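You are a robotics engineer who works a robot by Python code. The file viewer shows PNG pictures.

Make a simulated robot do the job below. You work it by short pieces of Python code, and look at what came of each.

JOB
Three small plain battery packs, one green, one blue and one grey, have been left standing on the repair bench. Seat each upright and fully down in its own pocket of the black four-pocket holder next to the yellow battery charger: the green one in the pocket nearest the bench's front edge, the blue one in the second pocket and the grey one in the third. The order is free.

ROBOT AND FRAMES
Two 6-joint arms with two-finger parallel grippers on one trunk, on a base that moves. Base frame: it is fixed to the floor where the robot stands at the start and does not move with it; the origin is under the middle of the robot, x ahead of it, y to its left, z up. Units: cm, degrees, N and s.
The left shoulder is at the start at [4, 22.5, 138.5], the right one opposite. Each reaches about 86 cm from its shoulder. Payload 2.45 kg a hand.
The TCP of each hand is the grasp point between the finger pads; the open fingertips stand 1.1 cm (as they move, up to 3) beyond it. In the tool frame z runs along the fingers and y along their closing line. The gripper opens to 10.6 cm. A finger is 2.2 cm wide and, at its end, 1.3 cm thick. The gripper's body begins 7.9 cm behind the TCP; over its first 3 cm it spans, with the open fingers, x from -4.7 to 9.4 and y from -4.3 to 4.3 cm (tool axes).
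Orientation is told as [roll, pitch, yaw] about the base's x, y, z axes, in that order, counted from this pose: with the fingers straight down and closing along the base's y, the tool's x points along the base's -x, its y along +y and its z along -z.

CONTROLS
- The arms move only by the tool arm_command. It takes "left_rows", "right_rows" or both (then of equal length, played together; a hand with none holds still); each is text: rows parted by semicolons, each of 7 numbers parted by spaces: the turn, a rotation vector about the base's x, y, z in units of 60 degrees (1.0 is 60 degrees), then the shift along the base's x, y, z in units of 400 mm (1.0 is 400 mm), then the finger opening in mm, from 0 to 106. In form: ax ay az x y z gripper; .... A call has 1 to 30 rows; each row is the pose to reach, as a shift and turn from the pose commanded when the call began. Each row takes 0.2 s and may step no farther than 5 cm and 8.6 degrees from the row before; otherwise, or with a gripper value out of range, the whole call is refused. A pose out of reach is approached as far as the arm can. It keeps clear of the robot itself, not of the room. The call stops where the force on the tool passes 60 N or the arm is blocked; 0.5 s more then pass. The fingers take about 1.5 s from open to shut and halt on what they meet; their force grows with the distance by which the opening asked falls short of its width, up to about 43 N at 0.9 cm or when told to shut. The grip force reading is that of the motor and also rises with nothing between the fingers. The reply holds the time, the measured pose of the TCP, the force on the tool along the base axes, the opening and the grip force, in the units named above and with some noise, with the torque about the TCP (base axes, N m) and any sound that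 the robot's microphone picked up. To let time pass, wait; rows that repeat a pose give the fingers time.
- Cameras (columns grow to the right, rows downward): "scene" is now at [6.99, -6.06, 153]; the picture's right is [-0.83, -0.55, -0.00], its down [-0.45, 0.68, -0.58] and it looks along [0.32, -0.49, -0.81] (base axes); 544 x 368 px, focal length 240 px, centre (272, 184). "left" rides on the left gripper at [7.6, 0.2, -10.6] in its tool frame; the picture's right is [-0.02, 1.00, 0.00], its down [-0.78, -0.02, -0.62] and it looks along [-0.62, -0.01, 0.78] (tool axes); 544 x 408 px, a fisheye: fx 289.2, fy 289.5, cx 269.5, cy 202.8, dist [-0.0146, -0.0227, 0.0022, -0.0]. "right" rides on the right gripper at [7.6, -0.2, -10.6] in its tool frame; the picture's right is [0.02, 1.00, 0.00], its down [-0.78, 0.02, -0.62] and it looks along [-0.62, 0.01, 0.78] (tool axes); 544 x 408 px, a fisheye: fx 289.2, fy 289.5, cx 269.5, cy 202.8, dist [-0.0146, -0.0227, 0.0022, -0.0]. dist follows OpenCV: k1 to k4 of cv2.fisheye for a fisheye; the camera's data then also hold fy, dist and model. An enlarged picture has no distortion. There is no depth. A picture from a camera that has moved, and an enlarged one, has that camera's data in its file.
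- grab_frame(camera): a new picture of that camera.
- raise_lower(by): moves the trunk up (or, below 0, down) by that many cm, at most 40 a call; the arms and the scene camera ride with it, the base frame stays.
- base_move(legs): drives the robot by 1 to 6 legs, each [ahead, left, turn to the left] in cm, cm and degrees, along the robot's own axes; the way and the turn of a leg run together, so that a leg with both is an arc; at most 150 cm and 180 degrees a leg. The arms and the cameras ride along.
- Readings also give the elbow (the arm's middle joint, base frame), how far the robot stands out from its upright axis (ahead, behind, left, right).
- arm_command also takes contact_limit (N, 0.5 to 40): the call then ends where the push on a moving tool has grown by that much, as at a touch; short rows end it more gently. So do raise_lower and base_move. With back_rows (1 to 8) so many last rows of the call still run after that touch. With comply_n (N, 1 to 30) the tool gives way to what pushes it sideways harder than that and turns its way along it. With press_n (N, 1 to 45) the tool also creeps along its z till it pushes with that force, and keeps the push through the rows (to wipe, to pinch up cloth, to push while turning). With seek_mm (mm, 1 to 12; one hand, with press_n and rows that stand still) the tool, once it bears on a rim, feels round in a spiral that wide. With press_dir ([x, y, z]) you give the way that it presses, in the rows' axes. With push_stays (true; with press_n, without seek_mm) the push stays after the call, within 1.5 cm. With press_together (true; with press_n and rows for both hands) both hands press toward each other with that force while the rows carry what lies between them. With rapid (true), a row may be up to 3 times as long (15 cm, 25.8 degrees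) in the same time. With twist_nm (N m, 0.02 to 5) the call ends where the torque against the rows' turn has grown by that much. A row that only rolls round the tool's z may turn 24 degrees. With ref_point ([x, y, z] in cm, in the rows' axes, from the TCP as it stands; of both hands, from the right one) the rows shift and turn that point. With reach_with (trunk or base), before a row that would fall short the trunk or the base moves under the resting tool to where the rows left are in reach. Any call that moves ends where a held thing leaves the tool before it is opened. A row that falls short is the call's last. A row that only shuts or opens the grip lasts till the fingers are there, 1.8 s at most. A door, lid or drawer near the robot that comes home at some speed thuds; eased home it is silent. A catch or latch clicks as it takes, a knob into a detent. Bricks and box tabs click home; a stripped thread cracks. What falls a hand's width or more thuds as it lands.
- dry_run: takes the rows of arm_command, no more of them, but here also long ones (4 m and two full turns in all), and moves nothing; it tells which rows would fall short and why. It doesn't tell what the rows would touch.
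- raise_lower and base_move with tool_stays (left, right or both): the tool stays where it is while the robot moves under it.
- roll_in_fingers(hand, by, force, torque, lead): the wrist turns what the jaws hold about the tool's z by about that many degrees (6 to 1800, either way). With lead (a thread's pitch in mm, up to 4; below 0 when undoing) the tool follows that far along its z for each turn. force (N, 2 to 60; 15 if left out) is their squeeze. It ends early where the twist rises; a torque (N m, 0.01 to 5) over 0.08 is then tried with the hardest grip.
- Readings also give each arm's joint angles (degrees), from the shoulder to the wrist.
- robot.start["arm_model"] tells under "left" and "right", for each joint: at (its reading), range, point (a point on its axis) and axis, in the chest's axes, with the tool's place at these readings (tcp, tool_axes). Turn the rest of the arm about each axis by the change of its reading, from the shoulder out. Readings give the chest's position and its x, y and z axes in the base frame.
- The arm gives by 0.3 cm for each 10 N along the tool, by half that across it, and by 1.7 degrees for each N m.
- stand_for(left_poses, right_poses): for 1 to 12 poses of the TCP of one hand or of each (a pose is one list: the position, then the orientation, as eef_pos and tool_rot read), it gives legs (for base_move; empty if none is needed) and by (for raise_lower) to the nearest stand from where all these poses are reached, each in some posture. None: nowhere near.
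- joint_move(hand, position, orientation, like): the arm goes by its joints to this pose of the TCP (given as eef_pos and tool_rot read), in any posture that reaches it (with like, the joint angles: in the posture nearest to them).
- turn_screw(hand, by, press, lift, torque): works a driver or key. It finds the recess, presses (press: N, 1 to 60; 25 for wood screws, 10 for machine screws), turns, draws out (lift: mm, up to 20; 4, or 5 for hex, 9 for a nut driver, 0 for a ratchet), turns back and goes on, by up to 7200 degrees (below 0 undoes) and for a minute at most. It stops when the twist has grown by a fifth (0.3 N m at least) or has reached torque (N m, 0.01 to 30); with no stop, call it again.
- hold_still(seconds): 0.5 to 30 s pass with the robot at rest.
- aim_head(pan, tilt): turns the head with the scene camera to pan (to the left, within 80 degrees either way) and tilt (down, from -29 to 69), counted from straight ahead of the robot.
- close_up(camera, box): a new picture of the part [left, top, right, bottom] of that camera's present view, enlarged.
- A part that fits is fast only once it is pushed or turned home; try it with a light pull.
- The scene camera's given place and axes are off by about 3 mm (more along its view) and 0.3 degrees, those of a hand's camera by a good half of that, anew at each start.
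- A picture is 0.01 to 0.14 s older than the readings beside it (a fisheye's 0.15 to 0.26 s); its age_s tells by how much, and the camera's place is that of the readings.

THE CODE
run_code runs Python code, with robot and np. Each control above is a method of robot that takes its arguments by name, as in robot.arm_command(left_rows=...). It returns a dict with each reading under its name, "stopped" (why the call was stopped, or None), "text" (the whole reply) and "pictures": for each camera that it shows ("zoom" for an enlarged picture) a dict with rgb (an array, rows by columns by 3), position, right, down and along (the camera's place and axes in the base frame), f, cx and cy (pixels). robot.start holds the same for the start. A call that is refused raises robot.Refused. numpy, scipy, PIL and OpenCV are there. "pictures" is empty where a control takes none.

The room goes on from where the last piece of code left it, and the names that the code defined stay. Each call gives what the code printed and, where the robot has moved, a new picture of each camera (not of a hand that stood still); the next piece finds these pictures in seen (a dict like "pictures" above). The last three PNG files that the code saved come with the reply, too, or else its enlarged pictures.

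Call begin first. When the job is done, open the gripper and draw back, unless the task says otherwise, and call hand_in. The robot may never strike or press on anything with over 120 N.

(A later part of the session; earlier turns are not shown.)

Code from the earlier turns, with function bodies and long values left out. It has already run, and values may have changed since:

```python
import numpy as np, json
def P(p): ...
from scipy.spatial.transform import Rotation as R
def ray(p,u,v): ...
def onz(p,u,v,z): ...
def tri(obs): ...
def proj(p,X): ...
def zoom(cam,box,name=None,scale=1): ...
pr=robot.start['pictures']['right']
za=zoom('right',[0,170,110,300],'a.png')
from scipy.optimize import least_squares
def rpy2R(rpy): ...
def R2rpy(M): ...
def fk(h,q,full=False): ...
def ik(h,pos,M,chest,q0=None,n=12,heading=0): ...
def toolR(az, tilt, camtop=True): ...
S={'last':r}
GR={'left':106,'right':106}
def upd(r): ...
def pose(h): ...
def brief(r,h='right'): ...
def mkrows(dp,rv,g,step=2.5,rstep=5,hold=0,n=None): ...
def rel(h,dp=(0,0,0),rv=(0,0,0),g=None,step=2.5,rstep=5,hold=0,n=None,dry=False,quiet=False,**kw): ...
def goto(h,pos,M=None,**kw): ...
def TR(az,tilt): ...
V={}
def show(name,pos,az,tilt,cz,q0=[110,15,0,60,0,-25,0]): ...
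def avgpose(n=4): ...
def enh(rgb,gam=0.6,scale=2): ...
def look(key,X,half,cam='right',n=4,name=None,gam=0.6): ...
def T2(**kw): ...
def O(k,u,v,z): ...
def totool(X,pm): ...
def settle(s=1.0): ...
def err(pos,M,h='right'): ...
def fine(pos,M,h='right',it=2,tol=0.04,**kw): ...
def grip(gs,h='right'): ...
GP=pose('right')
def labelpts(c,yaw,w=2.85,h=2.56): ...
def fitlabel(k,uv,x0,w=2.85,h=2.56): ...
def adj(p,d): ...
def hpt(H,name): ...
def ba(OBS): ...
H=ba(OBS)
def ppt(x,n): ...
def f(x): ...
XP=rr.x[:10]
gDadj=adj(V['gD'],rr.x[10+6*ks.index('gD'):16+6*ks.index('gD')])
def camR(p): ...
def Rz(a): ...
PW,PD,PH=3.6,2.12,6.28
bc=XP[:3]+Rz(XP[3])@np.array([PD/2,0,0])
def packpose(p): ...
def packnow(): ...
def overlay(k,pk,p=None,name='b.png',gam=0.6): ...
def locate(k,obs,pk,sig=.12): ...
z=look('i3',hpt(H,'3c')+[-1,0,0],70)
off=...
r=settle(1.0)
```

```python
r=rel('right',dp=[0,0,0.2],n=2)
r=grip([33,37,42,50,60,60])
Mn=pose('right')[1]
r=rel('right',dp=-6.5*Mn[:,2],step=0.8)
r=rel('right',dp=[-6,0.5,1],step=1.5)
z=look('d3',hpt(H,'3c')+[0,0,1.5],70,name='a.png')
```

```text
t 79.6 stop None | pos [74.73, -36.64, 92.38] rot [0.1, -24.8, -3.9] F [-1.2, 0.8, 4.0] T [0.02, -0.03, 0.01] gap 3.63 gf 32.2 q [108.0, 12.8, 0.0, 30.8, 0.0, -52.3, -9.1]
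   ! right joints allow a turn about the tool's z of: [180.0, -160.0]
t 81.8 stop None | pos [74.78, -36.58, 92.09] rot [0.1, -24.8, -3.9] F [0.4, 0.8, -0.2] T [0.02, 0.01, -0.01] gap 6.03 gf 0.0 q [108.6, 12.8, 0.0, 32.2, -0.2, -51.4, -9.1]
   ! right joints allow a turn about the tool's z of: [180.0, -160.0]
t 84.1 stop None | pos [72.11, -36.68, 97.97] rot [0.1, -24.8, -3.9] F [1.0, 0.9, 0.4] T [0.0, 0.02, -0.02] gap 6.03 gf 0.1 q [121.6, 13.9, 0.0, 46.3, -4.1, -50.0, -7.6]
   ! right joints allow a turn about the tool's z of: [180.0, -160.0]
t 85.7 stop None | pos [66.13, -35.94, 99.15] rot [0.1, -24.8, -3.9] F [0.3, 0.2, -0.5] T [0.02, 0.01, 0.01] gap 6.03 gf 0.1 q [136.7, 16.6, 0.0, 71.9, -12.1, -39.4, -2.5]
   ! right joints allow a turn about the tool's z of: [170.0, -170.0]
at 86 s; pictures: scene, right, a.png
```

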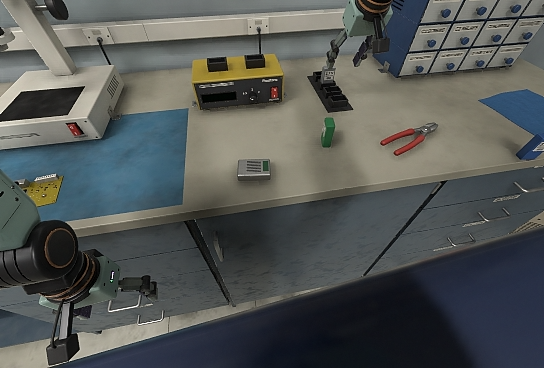

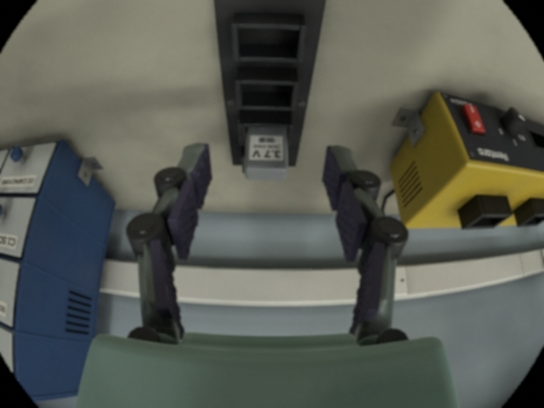

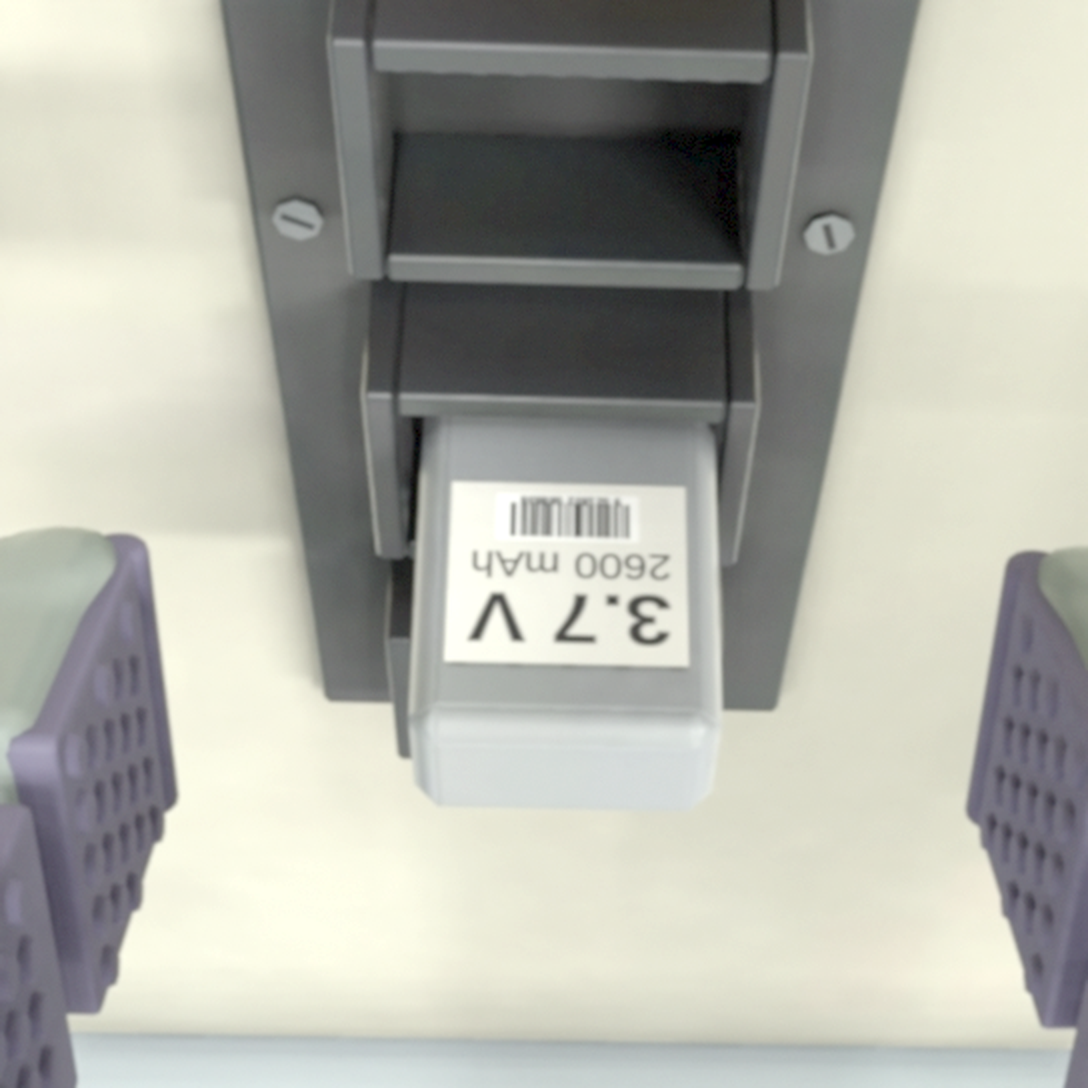

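```python
sb=V['sb']
for uv in [(263,121),(342,118),(366,157),(285,163)]: print(onz(sb,*uv,92.2))
print(tri([(sb,283,172),(za,113,184)]),tri([(sb,243,211),(za,181,193)]))
print(tri([(sb,283,172),(za,131,231)]),tri([(sb,352,172),(za,56,221)]),tri([(sb,309,208),(za,116,184)]))
for az in (-10,0):
  for tilt in (12,15,18):
    for zz in (91.9,97.5):
      show('blue',[34.3,-69.7,zz],az,tilt,138.5,q0=[100,65,0,60,10,-25,-70])
for tilt in (12,15,18):
    show('p2',[69.8,-36.4,92.3],-4.5,tilt,113);show('p2up',[69.8,-36.4,97],-4.5,tilt,113)
```

```text
[ 35.46  -67.279  92.2  ]
[ 34.806 -70.234  92.2  ]
[ 33.144 -69.775  92.2  ]
[ 33.701 -66.697  92.2  ]
(array([ 34.642, -72.12 ,  87.369]), [0.836379718159605, 0.8363797181596182]) (array([ 33.499, -67.27 ,  88.83 ]), [0.17060601445388754, 0.17060601445391174])
(array([ 33.652, -67.371,  91.325]), [0.12091405151937987, 0.12091405151939925]) (array([ 32.802, -69.601,  91.625]), [0.22094522859121965, 0.22094522859118393]) (array([ 32.838, -69.658,  89.01 ]), [0.23756332958662882, 0.23756332958661946])
blue [34.3, -69.7, 91.9] az -10 tilt 12 cz 138.5 [array([ 96.6,  63.9,   0. ,  58.1,   8.1, -27.9, -61.1])]
blue [34.3, -69.7, 97.5] az -10 tilt 12 cz 138.5 [array([123.9,  77.4,   0. ,  67.1, -42.9, -33.5, -29.7])]
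blue [34.3, -69.7, 91.9] az -10 tilt 15 cz 138.5 [array([ 98.1,  65.7,   0. ,  60.3,  11.9, -25. , -66.5])]
blue [34.3, -69.7, 97.5] az -10 tilt 15 cz 138.5 [array([130.9,  83.1,   0. ,  69.1, -53.4, -33.4, -25.5])]
blue [34.3, -69.7, 91.9] az -10 tilt 18 cz 138.5 [array([ 99.4,  67.4,   0. ,  62.2,  17.3, -22.6, -73.3])]
blue [34.3, -69.7, 97.5] az -10 tilt 18 cz 138.5 []
blue [34.3, -69.7, 91.9] az 0 tilt 12 cz 138.5 [array([ 94.3,  63.2,   0. ,  55.5,  13.2, -31.7, -74.3])]
blue [34.3, -69.7, 97.5] az 0 tilt 12 cz 138.5 [array([120.8,  75.7,   0. ,  64.7, -33.3, -34.7, -46.6])]
blue [34.3, -69.7, 91.9] az 0 tilt 15 cz 138.5 [array([ 95.3,  64.8,   0. ,  57.1,  17.8, -29.9, -80. ])]
blue [34.3, -69.7, 97.5] az 0 tilt 15 cz 138.5 [array([125.3,  79.7,   0. ,  66.2, -38.2, -33.6, -45.8])]
blue [34.3, -69.7, 91.9] az 0 tilt 18 cz 138.5 [array([ 95.9,  66.3,   0. ,  58.4,  23.5, -28.7, -86.7])]
blue [34.3, -69.7, 97.5] az 0 tilt 18 cz 138.5 [array([132.8,  85.8,   0. ,  67.6, -48.1, -34.2, -42.7])]
p2 [69.8, -36.4, 92.3] az -4.5 tilt 12 cz 113 [array([108.5,  13.1,   0. ,  35.8,  -2.8, -60.4,  -7.2])]
p2up [69.8, -36.4, 97] az -4.5 tilt 12 cz 113 [array([112. ,  13. ,   0. ,  33.9,  -3.5, -65.7,  -7. ])]
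p2 [69.8, -36.4, 92.3] az -4.5 tilt 15 cz 113 [array([112.2,  13.6,   0. ,  43.6,  -3.5, -53.3,  -7. ])]
p2up [69.8, -36.4, 97] az -4.5 tilt 15 cz 113 [array([116.1,  13.4,   0. ,  42.3,  -4.4, -58.3,  -6.6])]
p2 [69.8, -36.4, 92.3] az -4.5 tilt 18 cz 113 [array([115.1,  14. ,   0. ,  49.8,  -4.2, -46.9,  -6.8])]
p2up [69.8, -36.4, 97] az -4.5 tilt 18 cz 113 [array([119.2,  13.9,   0. ,  48.9,  -5.1, -51.8,  -6.2])]
at 86 s; pictures: none, as the robot has not moved
```

```python
r=goto('right',[58,-40,101],TR(-8,10),step=1.5)
r=upd(robot.raise_lower(by=29,tool_stays='right'));brief(r);print(r['chest position'])
show('via',[44,-60,99],-12,12,138.2,q0=[120,50,0,70,-30,-30,-10])
show('hover',[34.0,-68.4,96.8],-12,12,138.2,q0=[120,70,0,70,-30,-30,-10])
d=goto('right',[44,-60,99],TR(-12,12),dry=True)
if 'short' not in d['text']:
    r=goto('right',[44,-60,99],TR(-12,12),step=1)
    settle(0.6)
```

```text
t 87.8 stop None | pos [58.34, -39.96, 100.95] rot [0.0, -10.0, -8.3] F [-0.1, -0.5, 0.2] T [0.03, 0.01, -0.01] gap 6.03 gf 0.0 q [142.9, 22.7, 0.0, 73.5, -19.6, -58.2, 1.6]
   ! right joints allow a turn about the tool's z of: [170.0, -170.0]
t 92.8 stop None | pos [58.32, -39.95, 100.92] rot [-0.1, -10.0, -8.3] F [-0.4, 0.5, 1.2] T [0.01, -0.04, -0.01] gap 6.03 gf 0.0 q [109.6, 22.0, 0.0, 71.1, -10.6, -27.8, -4.3]
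[-0.07, 0.03, 138.21]
via [44, -60, 99] az -12 tilt 12 cz 138.2 [array([118.8,  58.3,   0. ,  76.2, -38.5, -25.8, -10.4])]
hover [34.0, -68.4, 96.8] az -12 tilt 12 cz 138.2 [array([129.8,  81.5,   0. ,  71.3, -56.9, -34.3, -18.2])]
every row is in reach
t 98.5 stop None | pos [43.76, -60.15, 98.91] rot [0.1, -12.0, -11.9] F [0.2, -0.7, 0.8] T [-0.01, 0.03, 0.01] gap 6.03 gf 0.0 q [119.2, 58.9, 0.0, 76.0, -38.7, -26.5, -10.8]
   ! right joints allow a turn about the tool's z of: [180.0, -160.0]
at 99 s; pictures: scene, right, left
```

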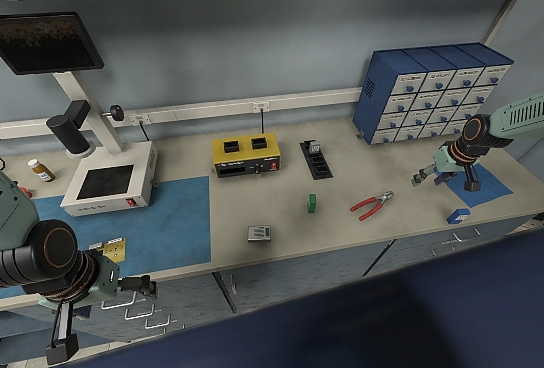

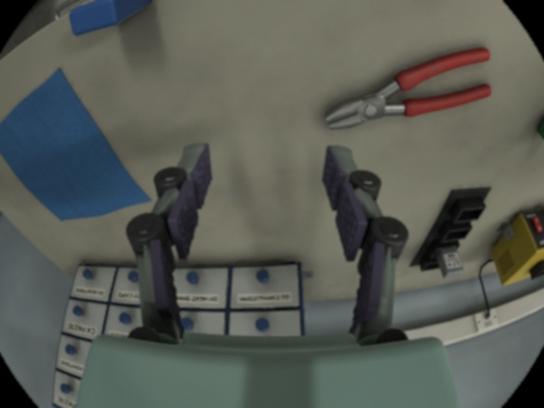

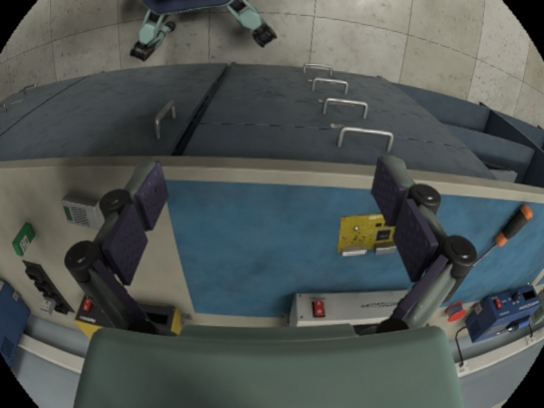

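```python
def pathq(pos,M,n=6,cz=None):
    p0,M0=pose('right');rv=R.from_matrix(M@M0.T).as_rotvec();q=S['last']['right_joint angles'];ch=S['last']['chest position']
    for i in range(1,n+1):
        s=i/n; qq=ik('right',p0+s*(np.array(pos)-p0),R.from_rotvec(rv*s).as_matrix()@M0,ch,q0=q)
        print('  ',qq)
        if qq: q=qq[0]
pathq([35.5,-68.5,97.5],TR(-12,7))
d=goto('right',[35.5,-68.5,97.5],TR(-12,7),dry=True)
if 'short' not in d['text']:
    r=goto('right',[35.5,-68.5,97.5],TR(-12,7),step=0.5,contact_limit=4)
    settle(0.8)
    z=look('bA',[34.3,-68.5,89.5],80,name='a.png',gam=0.7)
```

```text
[array([119. ,  61. ,   0. ,  74.8, -38.6, -27.6, -13.3])]
   [array([119.2,  63.2,   0. ,  73.3, -38.8, -29.3, -15.6])]
   [array([119.2,  65.2,   0. ,  71.6, -38.6, -31.1, -18.2])]
   [array([118.9,  66.9,   0. ,  69.7, -37.9, -32.8, -21. ])]
   [array([118.2,  68.3,   0. ,  67.5, -36.5, -34.4, -24.2])]
   [array([117.1,  69.4,   0. ,  65. , -34.4, -36. , -27.8])]
every row is in reach
t 104.4 stop None | pos [35.69, -68.42, 97.7] rot [0.3, -6.9, -11.9] F [0.3, 0.4, 0.3] T [0.01, -0.02, 0.02] gap 6.03 gf 0.0 q [118.2, 69.7, 0.0, 65.0, -35.4, -37.0, -27.3]
   ! right joints allow a turn about the tool's z of: [200.0, -140.0]
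at 105 s; pictures: scene, right, a.png
```

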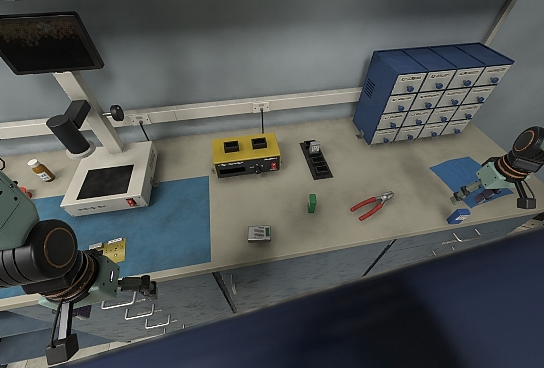

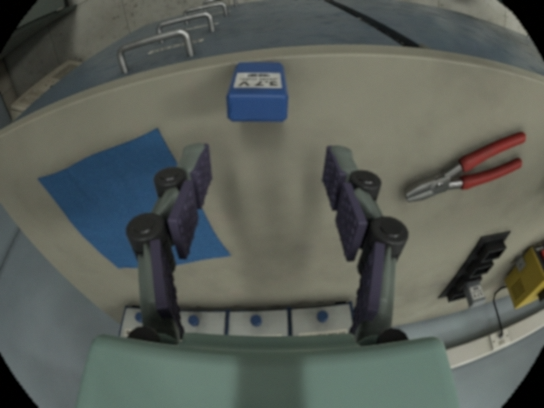

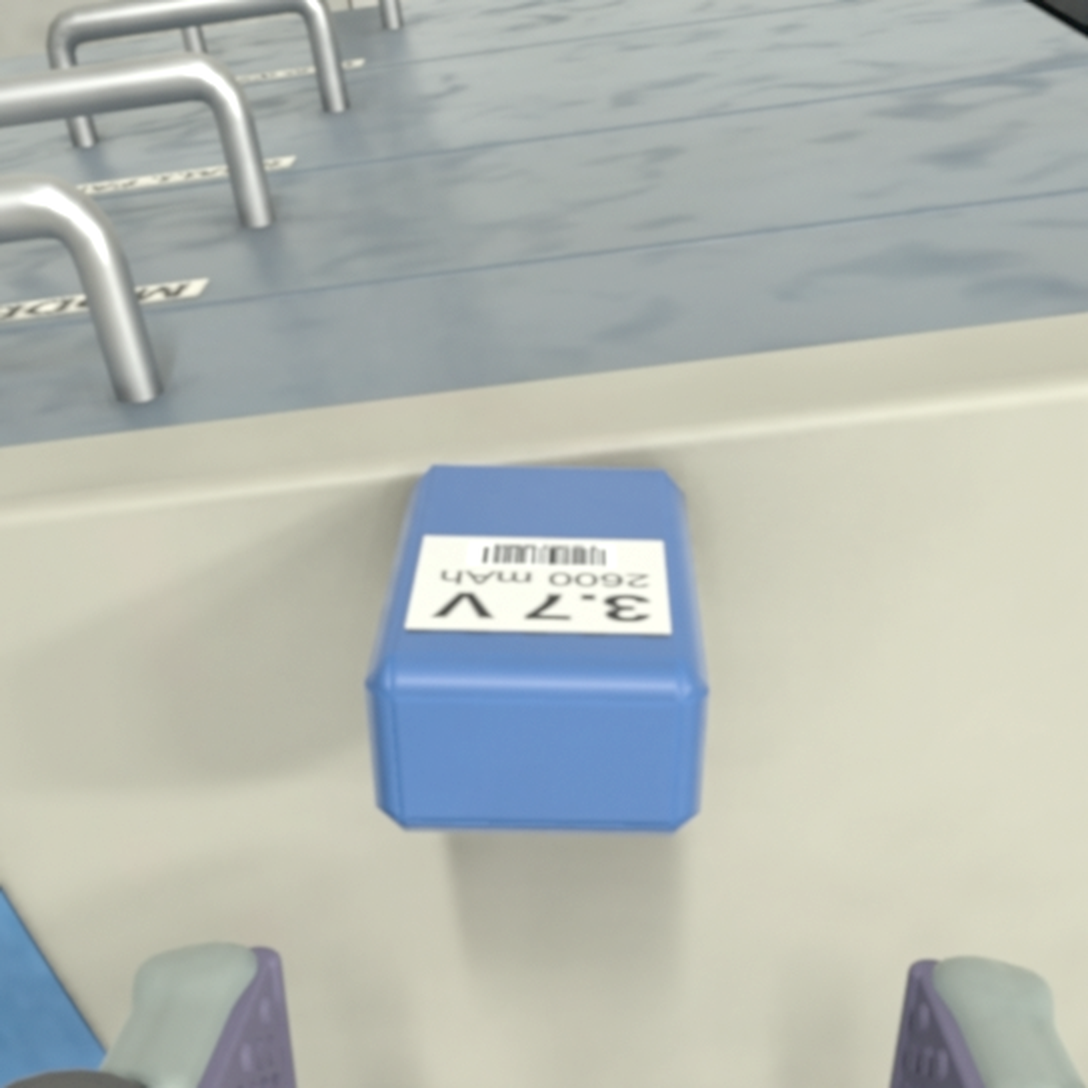

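```python
def fitpack(k,lab,pk,x0,zsig=0.12):
    def f(x):
        xx=np.r_[x[:4],XP[4:]];p=adj(V[k],np.r_[0,0,0,x[4:7]]);out=[]
        for P_,q in zip(labelpts(x[:3],x[3],XP[4],XP[5]),lab): out+=list((proj(p,P_)-(np.array(q)/2-.25))/0.7)
        for n,q in pk.items(): out+=list((proj(p,ppt(xx,n))-(np.array(q)/2-.25))/1.2)
        return np.r_[out,(x[2]-XP[2])/zsig,x[4:7]/0.15]
    r=least_squares(f,np.r_[x0,0,0,0],loss='soft_l1');x=r.x
    b=x[:3]+Rz(x[3])@np.array([PD/2,0,0]);b[2]=x[2]-(XP[2]-86.05)
    print('label',x,'rms',np.sqrt(np.mean(r.fun**2)),'bottom centre',b)
    return b,x[3],adj(V[k],np.r_[0,0,0,x[4:7]])
b,yw,_=fitpack('bA',[(422,534),(664,540),(671,634),(404,629)],{'tbL':(405,829),'tbR':(674,832),'bfL':(433,465),'bfR':(663,471)},[33.3,-68.5,90.2,-12])
def grasp_pose(b,yaw,tilt):
    M=TR(yaw,tilt); return b+[0,0,4.65]-1.25*M[:,2]+0.08*M[:,1], M
print(grasp_pose(bc,XP[3],25)[0],GP[0])
Gb,Mb=grasp_pose(b,yw,12);print(Gb)
pathq(Gb-4.3*Mb[:,2],Mb,3)
```

```text
label [ 33.257 -68.457  90.339 -11.74    0.072  -0.022   0.   ] rms 0.7837188661510185 bottom centre [ 34.294 -68.673  86.164]
[ 53.116 -17.23   91.833] [ 53.52 -17.37  91.84]
[ 34.056 -68.542  92.037]
   [array([120.4,  72.8,   0. ,  67.3, -40. , -34.6, -25.7])]
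   [array([124.5,  77.2,   0. ,  69.7, -48. , -33.6, -22.5])]
   [array([131.2,  83.6,   0. ,  71.8, -60.1, -34.7, -17.6])]
at 105 s; pictures: none, as the robot has not moved
```

```python
GR['right']=68
r=goto('right',[34.7,-68.7,96.2],TR(yw,7.5),step=0.4,contact_limit=3);settle(0.5)
pathq(Gb,Mb,4)
r=goto('right',Gb+[0,0,0],Mb,step=0.3,rstep=0.5,contact_limit=3);r=settle(0.8)
z=look('bB',b+[0,0,3.3],95,name='a.png',gam=0.7)
```

```text
t 106.8 stop None | pos [34.58, -68.72, 96.17] rot [-0.3, -7.2, -11.8] F [-0.6, -0.2, 1.6] T [0.04, 0.01, 0.01] gap 6.82 gf 0.0 q [114.8, 69.8, 0.0, 64.8, -32.0, -33.9, -30.2]
   ! right joints allow a turn about the tool's z of: [200.0, -140.0]
   [array([111.5,  68.9,   0. ,  64.6, -26. , -31.1, -34.3])]
   [array([108.6,  68.2,   0. ,  64.3, -19.8, -28.6, -39.1])]
   [array([105.5,  67.3,   0. ,  63.9, -12.2, -26.4, -44.9])]
   [array([102.2,  66.3,   0. ,  63.4,  -3.3, -24.6, -51.8])]
t 110.5 stop None | pos [33.97, -68.46, 91.98] rot [-0.1, -12.5, -11.7] F [0.6, 0.1, 1.0] T [0.0, 0.04, 0.01] gap 6.82 gf 0.1 q [103.3, 67.1, 0.0, 64.2, -4.9, -24.0, -51.4]
   ! right joints allow a turn about the tool's z of: [220.0, -120.0]
at 111 s; pictures: scene, right, a.png
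```

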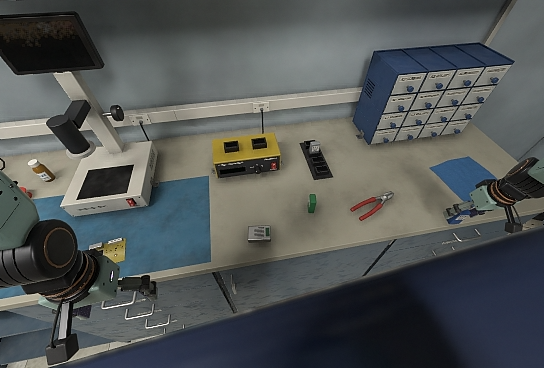

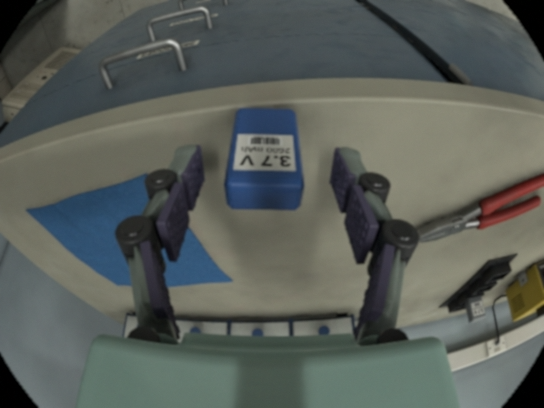

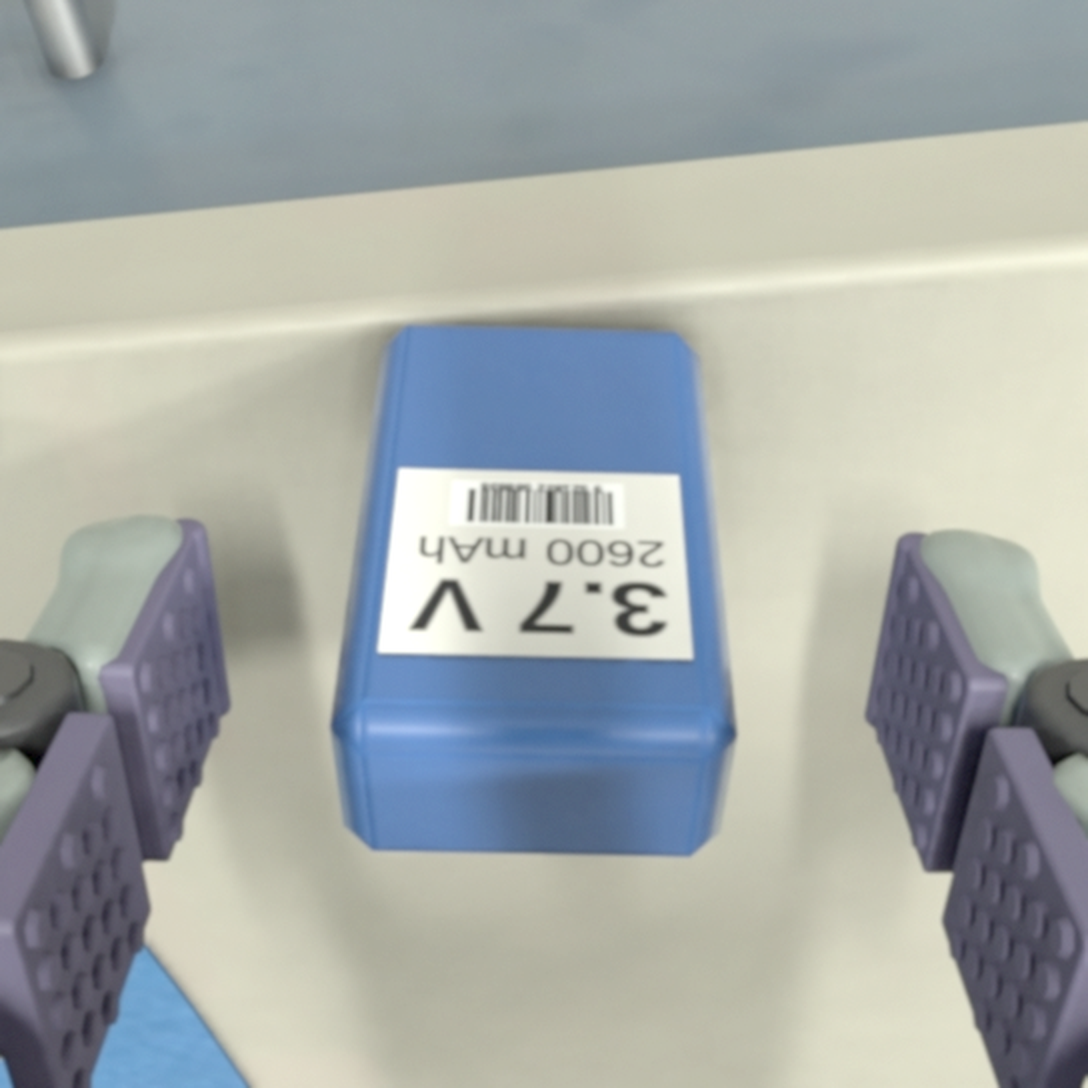

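```python
def tool_from_cam(p,h='right'):
    Ct=np.array([[0.02,1.0,0.0],[-0.78,0.02,-0.62],[-0.62,0.01,0.78]]).T
    Ct=M_CT
    M=camR(p)@Ct.T
    return np.array(p['position'])-M@np.array([7.6,-0.2,-10.6]),M
M_CT=rpy2R(robot.start['right_tool_rot']).T@camR(pr)
b,yw,pa=fitpack('bB',[(398,467),(678,474),(694,660),(378,653)],{'tbL':(372,850),'tbR':(692,856),'bfL':(409,325),'bfR':(673,333)},[33.3,-68.5,90.2,-12])
tp,tM=tool_from_cam(pa); print('pad point in tool',tM.T@(b+[0,0,4.65]-tp),'yaw tool',R2rpy(tM))
tp2,tM2=tool_from_cam(gDadj); print('grey ref',tM2.T@(bc+[0,0,4.65]-tp2),R2rpy(tM2),XP[3])
want=np.array([0,(tM2.T@(bc+[0,0,4.65]-tp2))[1],1.25])
dp=(b+[0,0,4.65]-tp)-tM@want; print(dp)
r=rel('right',dp=dp,n=2,hold=1)
r=rel('right',g=46,hold=4)
z=look('bC',b+[0,0,3.3],95,name='a.png',gam=0.7)
```

```text
label [ 33.184 -68.53   90.253 -12.035   0.123  -0.029   0.   ] rms 0.7352632661897979 bottom centre [ 34.22  -68.751  86.078]
pad point in tool [-0.1   -0.269  1.366] yaw tool [  0.037 -12.467 -11.66 ]
grey ref [ 0.118 -0.107  1.184] [  0.218 -24.795   0.501] 0.15166965070262467
[ 0.088 -0.183 -0.092]
t 112.1 stop None | pos [34.17, -68.84, 91.76] rot [-0.1, -12.5, -11.7] F [-0.4, -0.1, 0.6] T [0.0, 0.01, 0.01] gap 6.82 gf 0.0 q [101.6, 66.2, 0.0, 62.9, -1.0, -24.4, -53.9]
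   ! right joints allow a turn about the tool's z of: [220.0, -110.0]
t 113.6 stop None | pos [34.18, -68.84, 91.76] rot [-0.1, -12.5, -11.7] F [0.2, 0.3, 0.5] T [-0.02, 0.02, 0.01] gap 4.62 gf 0.1 q [101.6, 66.1, 0.0, 62.9, -0.9, -24.5, -53.9]
   ! right joints allow a turn about the tool's z of: [220.0, -110.0]
at 114 s; pictures: scene, right, a.png
```

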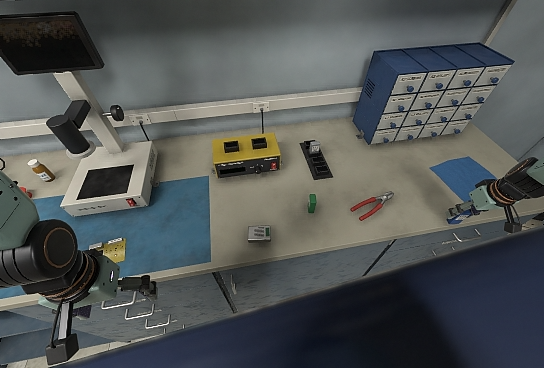

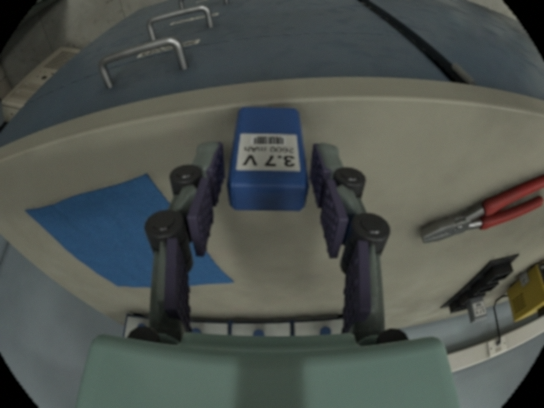

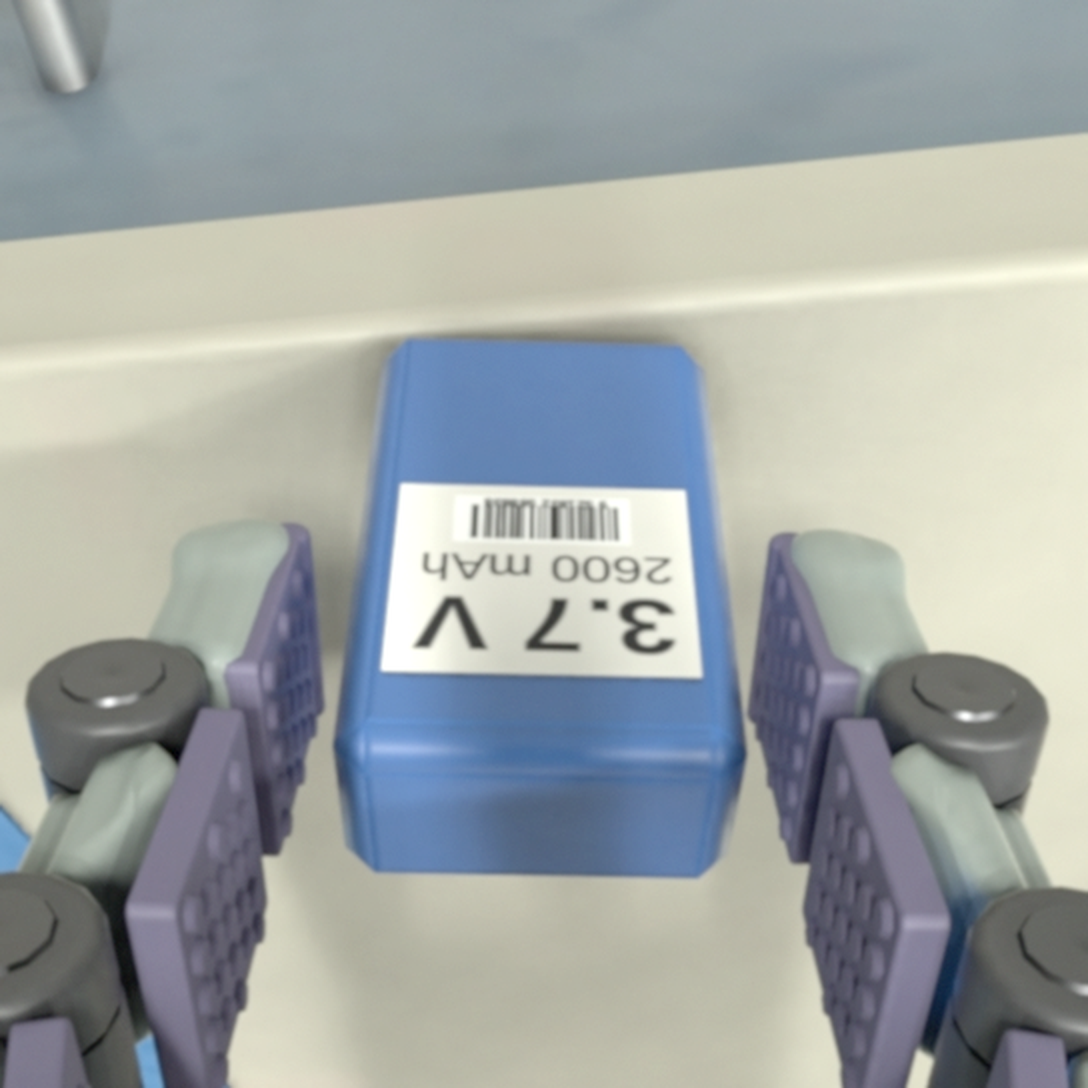

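```python
r=grip([41,37,33,28,28,28])
r=settle(0.8);brief(r)
z=look('bD',b+[0,0,3.3],95,name='a.png',gam=0.7)
```

```text
t 115.8 stop None | pos [34.17, -68.84, 91.77] rot [-0.1, -12.6, -11.7] F [0.9, 0.3, -0.1] T [0.0, -0.01, -0.01] gap 3.58 gf 31.7 q [101.6, 66.1, 0.0, 62.9, -1.0, -24.4, -53.9]
   ! right joints allow a turn about the tool's z of: [220.0, -110.0]
t 116.6 stop None | pos [34.17, -68.84, 91.77] rot [-0.1, -12.6, -11.7] F [1.1, 0.0, 1.3] T [0.02, 0.03, 0.0] gap 3.58 gf 31.1 q [101.6, 66.1, 0.0, 62.9, -1.0, -24.4, -53.9]
at 117 s; pictures: scene, right, a.png
```

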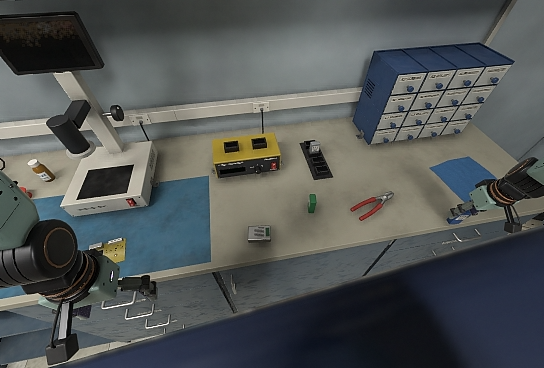

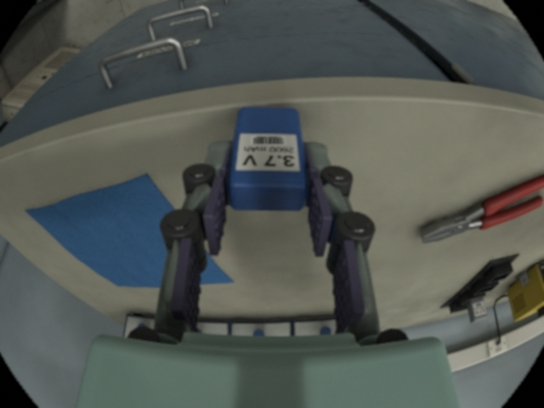

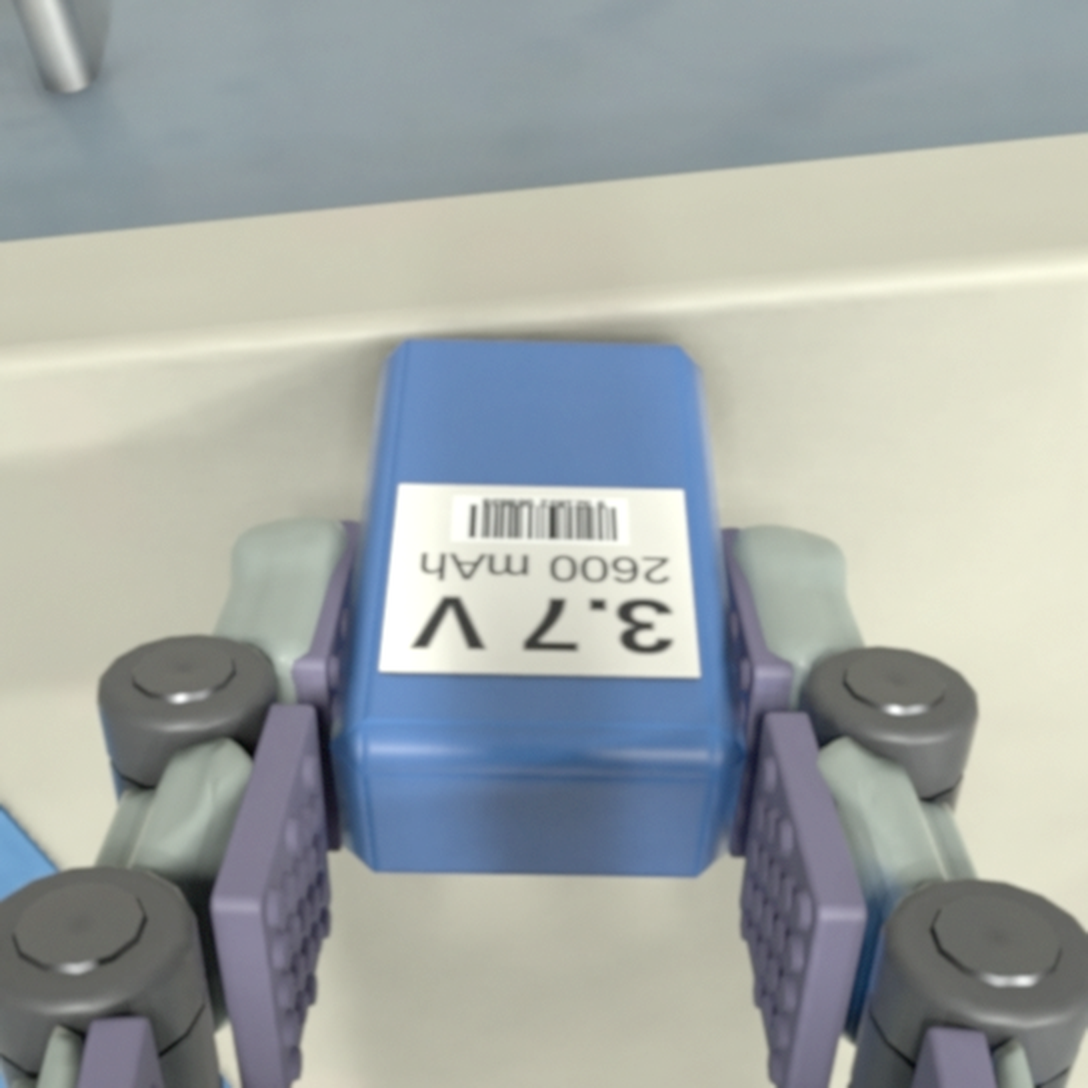

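```python
b,yw,pa=fitpack('bD',[(399,483),(684,490),(700,677),(379,671)],{'tbL':(374,870),'tbR':(698,876),'bfL':(410,339),'bfR':(679,346)},[33.3,-68.5,90.2,-12])
INH=(camR(pa).T@(b-pa['position']), camR(pa).T@Rz(yw))
r=rel('right',dp=[0.5,0,2],step=0.4)
pathq(pose('right')[0]+[7,2,3],pose('right')[1],3)
r=rel('right',dp=[7,2,3],step=0.6)
r=rel('right',dp=[18,26,2.5],rv=[0,0,H[2]-yw],step=1.2)
print(packnow())
r=upd(robot.raise_lower(by=-25,tool_stays='right'));brief(r);print(r['chest position'])
print(packnow())
```

```text
label [ 33.222 -68.627  90.288 -11.777   0.003   0.008  -0.   ] rms 0.5799899786224652 bottom centre [ 34.26  -68.844  86.112]
t 118.3 stop None | pos [34.81, -68.73, 93.73] rot [-0.1, -12.5, -11.8] F [-0.2, -0.2, 0.0] T [0.02, 0.01, -0.02] gap 3.58 gf 31.5 q [109.3, 69.4, 0.0, 65.3, -17.3, -25.8, -42.5]
   ! right joints allow a turn about the tool's z of: [210.0, -130.0]
   [array([107.8,  65.4,   0. ,  63.9, -13.8, -26.6, -41.6])]
   [array([107.5,  62.2,   0. ,  62.7, -12.5, -28. , -39.7])]
   [array([106.8,  59. ,   0. ,  60.9, -10.7, -29.6, -38.2])]
t 121.6 stop None | pos [41.76, -66.88, 96.99] rot [-0.1, -12.5, -11.7] F [0.2, 0.5, -1.4] T [0.01, 0.01, 0.01] gap 3.58 gf 31.5 q [108.2, 59.7, 0.0, 61.4, -12.9, -29.9, -37.2]
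   ! right joints allow a turn about the tool's z of: [210.0, -130.0]
t 127.4 stop None | pos [59.62, -40.59, 99.5] rot [0.0, -12.3, -4.4] F [-0.6, 0.2, -0.5] T [-0.03, 0.02, 0.02] gap 3.58 gf 32.0 q [106.0, 21.8, 0.0, 66.7, -5.3, -26.5, -12.7]
   ! right joints allow a turn about the tool's z of: [180.0, -160.0]
(array([ 59.597, -40.729,  93.646]), array([-0.008,  0.156, -4.643]))
t 131.6 stop None | pos [59.67, -40.55, 99.56] rot [0.0, -12.4, -4.4] F [0.4, -0.4, -0.1] T [0.03, -0.03, 0.04] gap 3.58 gf 30.6 q [137.4, 24.0, 0.0, 74.5, -19.2, -49.4, -3.0]
[-0.03, -0.05, 113.45]
(array([ 59.742, -40.754,  93.934]), array([-0.023,  0.099, -4.52 ]))
at 132 s; pictures: scene, right, left
```

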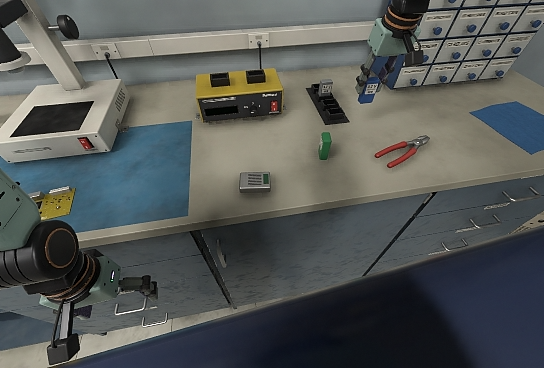

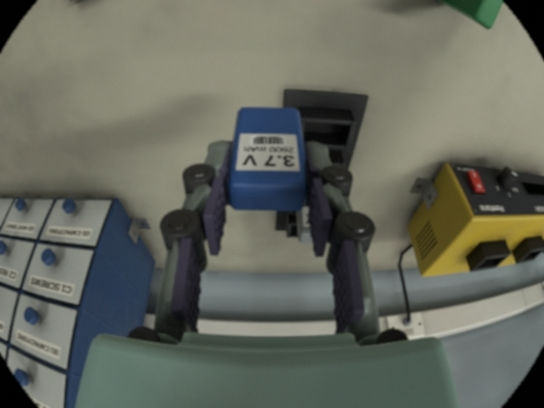

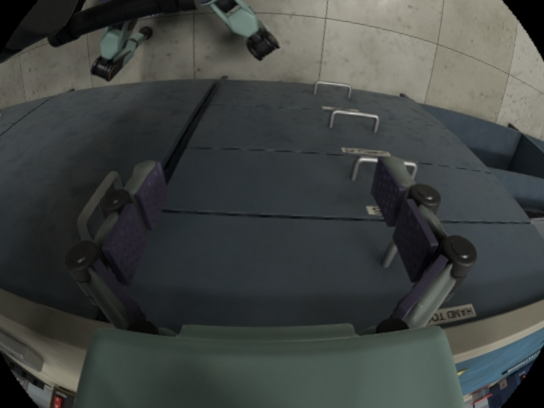

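```python
b,e=packnow(); tgt=hpt(H,'2c')+[0,0,2.6]
d=rel('right',dp=tgt-b,dry=True)
if 'short' not in d['text']:
    r=rel('right',dp=tgt-b,step=0.6,hold=2); settle(0.6); print(packnow())
    r=rel('right',dp=[0,0,-1.6],step=0.4,contact_limit=3);settle(1)
    z=look('j1',hpt(H,'2c')+[0,0,0],80)
    overlay('j1','2',name='a.png');print(packpose(z)[0],hpt(H,'2c'))
```

```text
every row is in reach
t 136.1 stop None | pos [70.03, -36.47, 96.44] rot [0.0, -12.3, -4.4] F [-0.7, -0.4, -0.6] T [-0.02, 0.0, -0.04] gap 3.58 gf 31.7 q [110.6, 12.9, 0.0, 33.1, -3.1, -64.9, -7.2]
   ! right joints allow a turn about the tool's z of: [180.0, -160.0]
(array([ 69.98 , -36.453,  90.626]), array([-0.016,  0.217, -4.606]))
t 138.1 stop None | pos [70.04, -36.41, 94.88] rot [0.0, -12.3, -4.4] F [0.0, 0.0, -1.0] T [-0.03, 0.0, 0.04] gap 3.58 gf 31.4 q [109.5, 13.0, 0.0, 33.7, -2.9, -63.2, -7.3]
   ! right joints allow a turn about the tool's z of: [180.0, -160.0]
[ 70.032 -36.51   89.121] [ 70.132 -36.436  88.337]
at 139 s; pictures: scene, right, a.png
```

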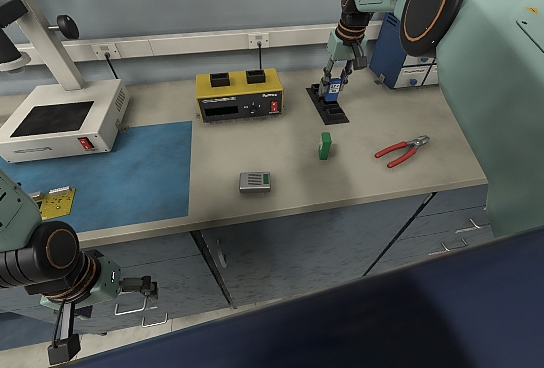

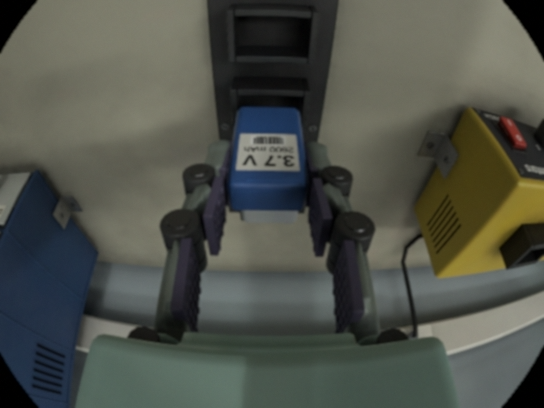

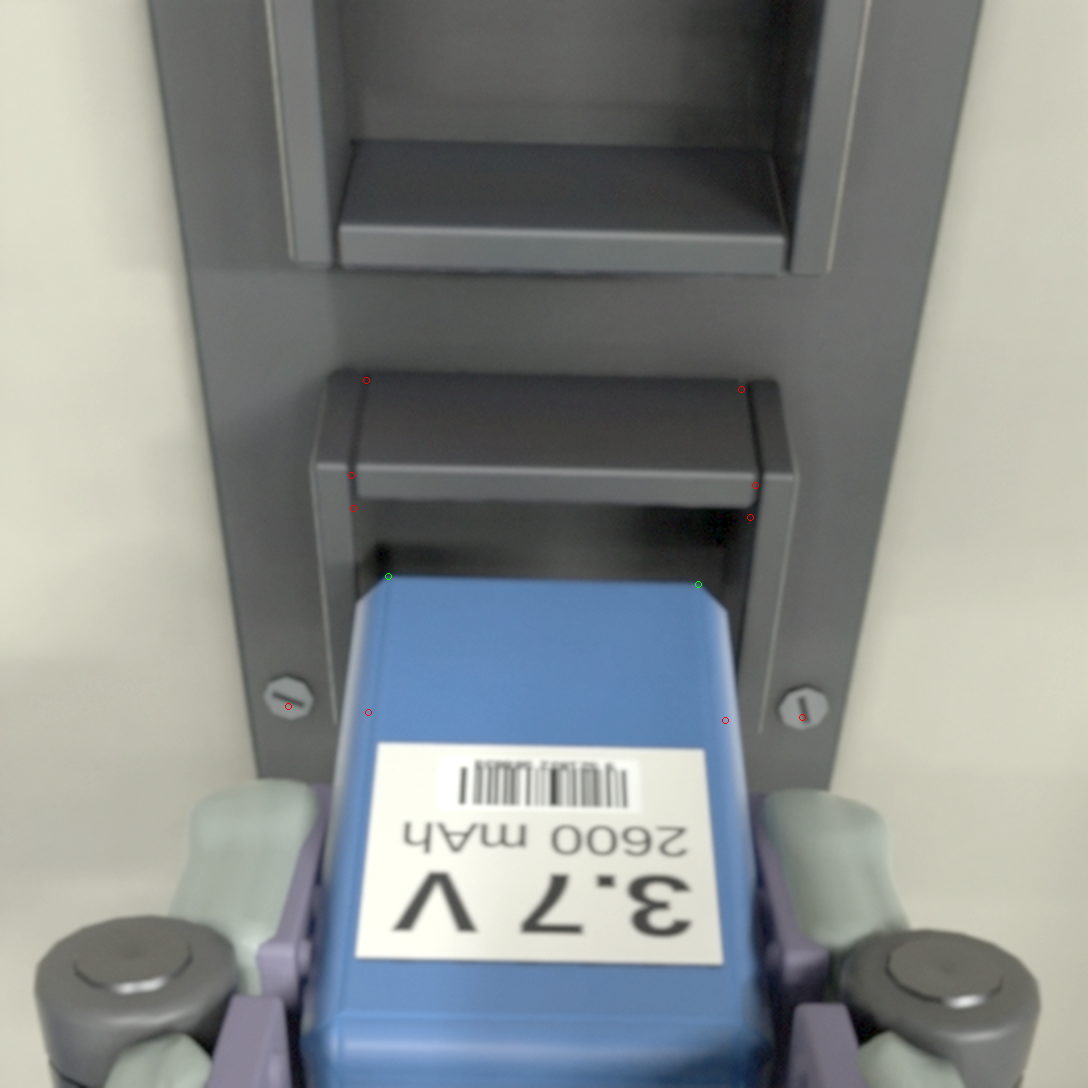

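```python
p,off,e=locate('j1',{'sL':(289,698),'sR':(803,708),'2foL':(354,465),'2foR':(762,475),'2fiL':(355,497),'2fiR':(758,507),'2fbL':(364,370),'2fbR':(748,380),'1biL':(336,226),'1biR':(787,237),'1boL':(337,265),'1boR':(786,275),'1bbL':(353,139),'1bbR':(771,150)},'2')
if np.abs(off[:2]).max()<0.3:
    r=rel('right',dp=[-off[0],-off[1],-0.3],n=2,contact_limit=3)
    r=rel('right',dp=[0,0,-(off[2]-0.3)-0.8],step=0.15,contact_limit=3);r=settle(0.8);brief(r)
    z=look('j2',hpt(H,'2c'),80)
    overlay('j2','2',name='a.png');print(packpose(z)[0],hpt(H,'2c'))
```

```text
cam corr [ 0.11  -0.045 -0.018  0.033 -0.037  0.005] rms 0.768098062060155
pack bottom minus rim centre [ 0.019 -0.11   0.773] rot err [ 0.073  0.137 -0.042]
t 139.9 stop None | pos [69.97, -36.2, 94.56] rot [0.0, -12.4, -4.4] F [0.6, -0.7, 0.0] T [0.02, -0.02, 0.0] gap 3.58 gf 31.9 q [109.7, 12.8, 0.0, 34.7, -3.0, -62.3, -7.1]
   ! right joints allow a turn about the tool's z of: [180.0, -160.0]
t 142.1 stop None | pos [69.96, -36.3, 93.46] rot [0.0, -12.4, -4.4] F [0.3, -0.2, -0.5] T [-0.01, 0.0, 0.01] gap 3.58 gf 31.4 q [108.6, 12.9, 0.0, 34.9, -2.7, -61.1, -7.3]
   ! right joints allow a turn about the tool's z of: [180.0, -160.0]
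t 142.9 stop None | pos [69.95, -36.31, 93.44] rot [0.0, -12.3, -4.4] F [-0.4, -0.3, -0.2] T [-0.02, 0.0, -0.03] gap 3.58 gf 31.7 q [108.6, 12.9, 0.0, 34.9, -2.7, -61.1, -7.3]
[ 70.071 -36.311  87.643] [ 70.132 -36.436  88.337]
at 143 s; pictures: scene, right, a.png
```

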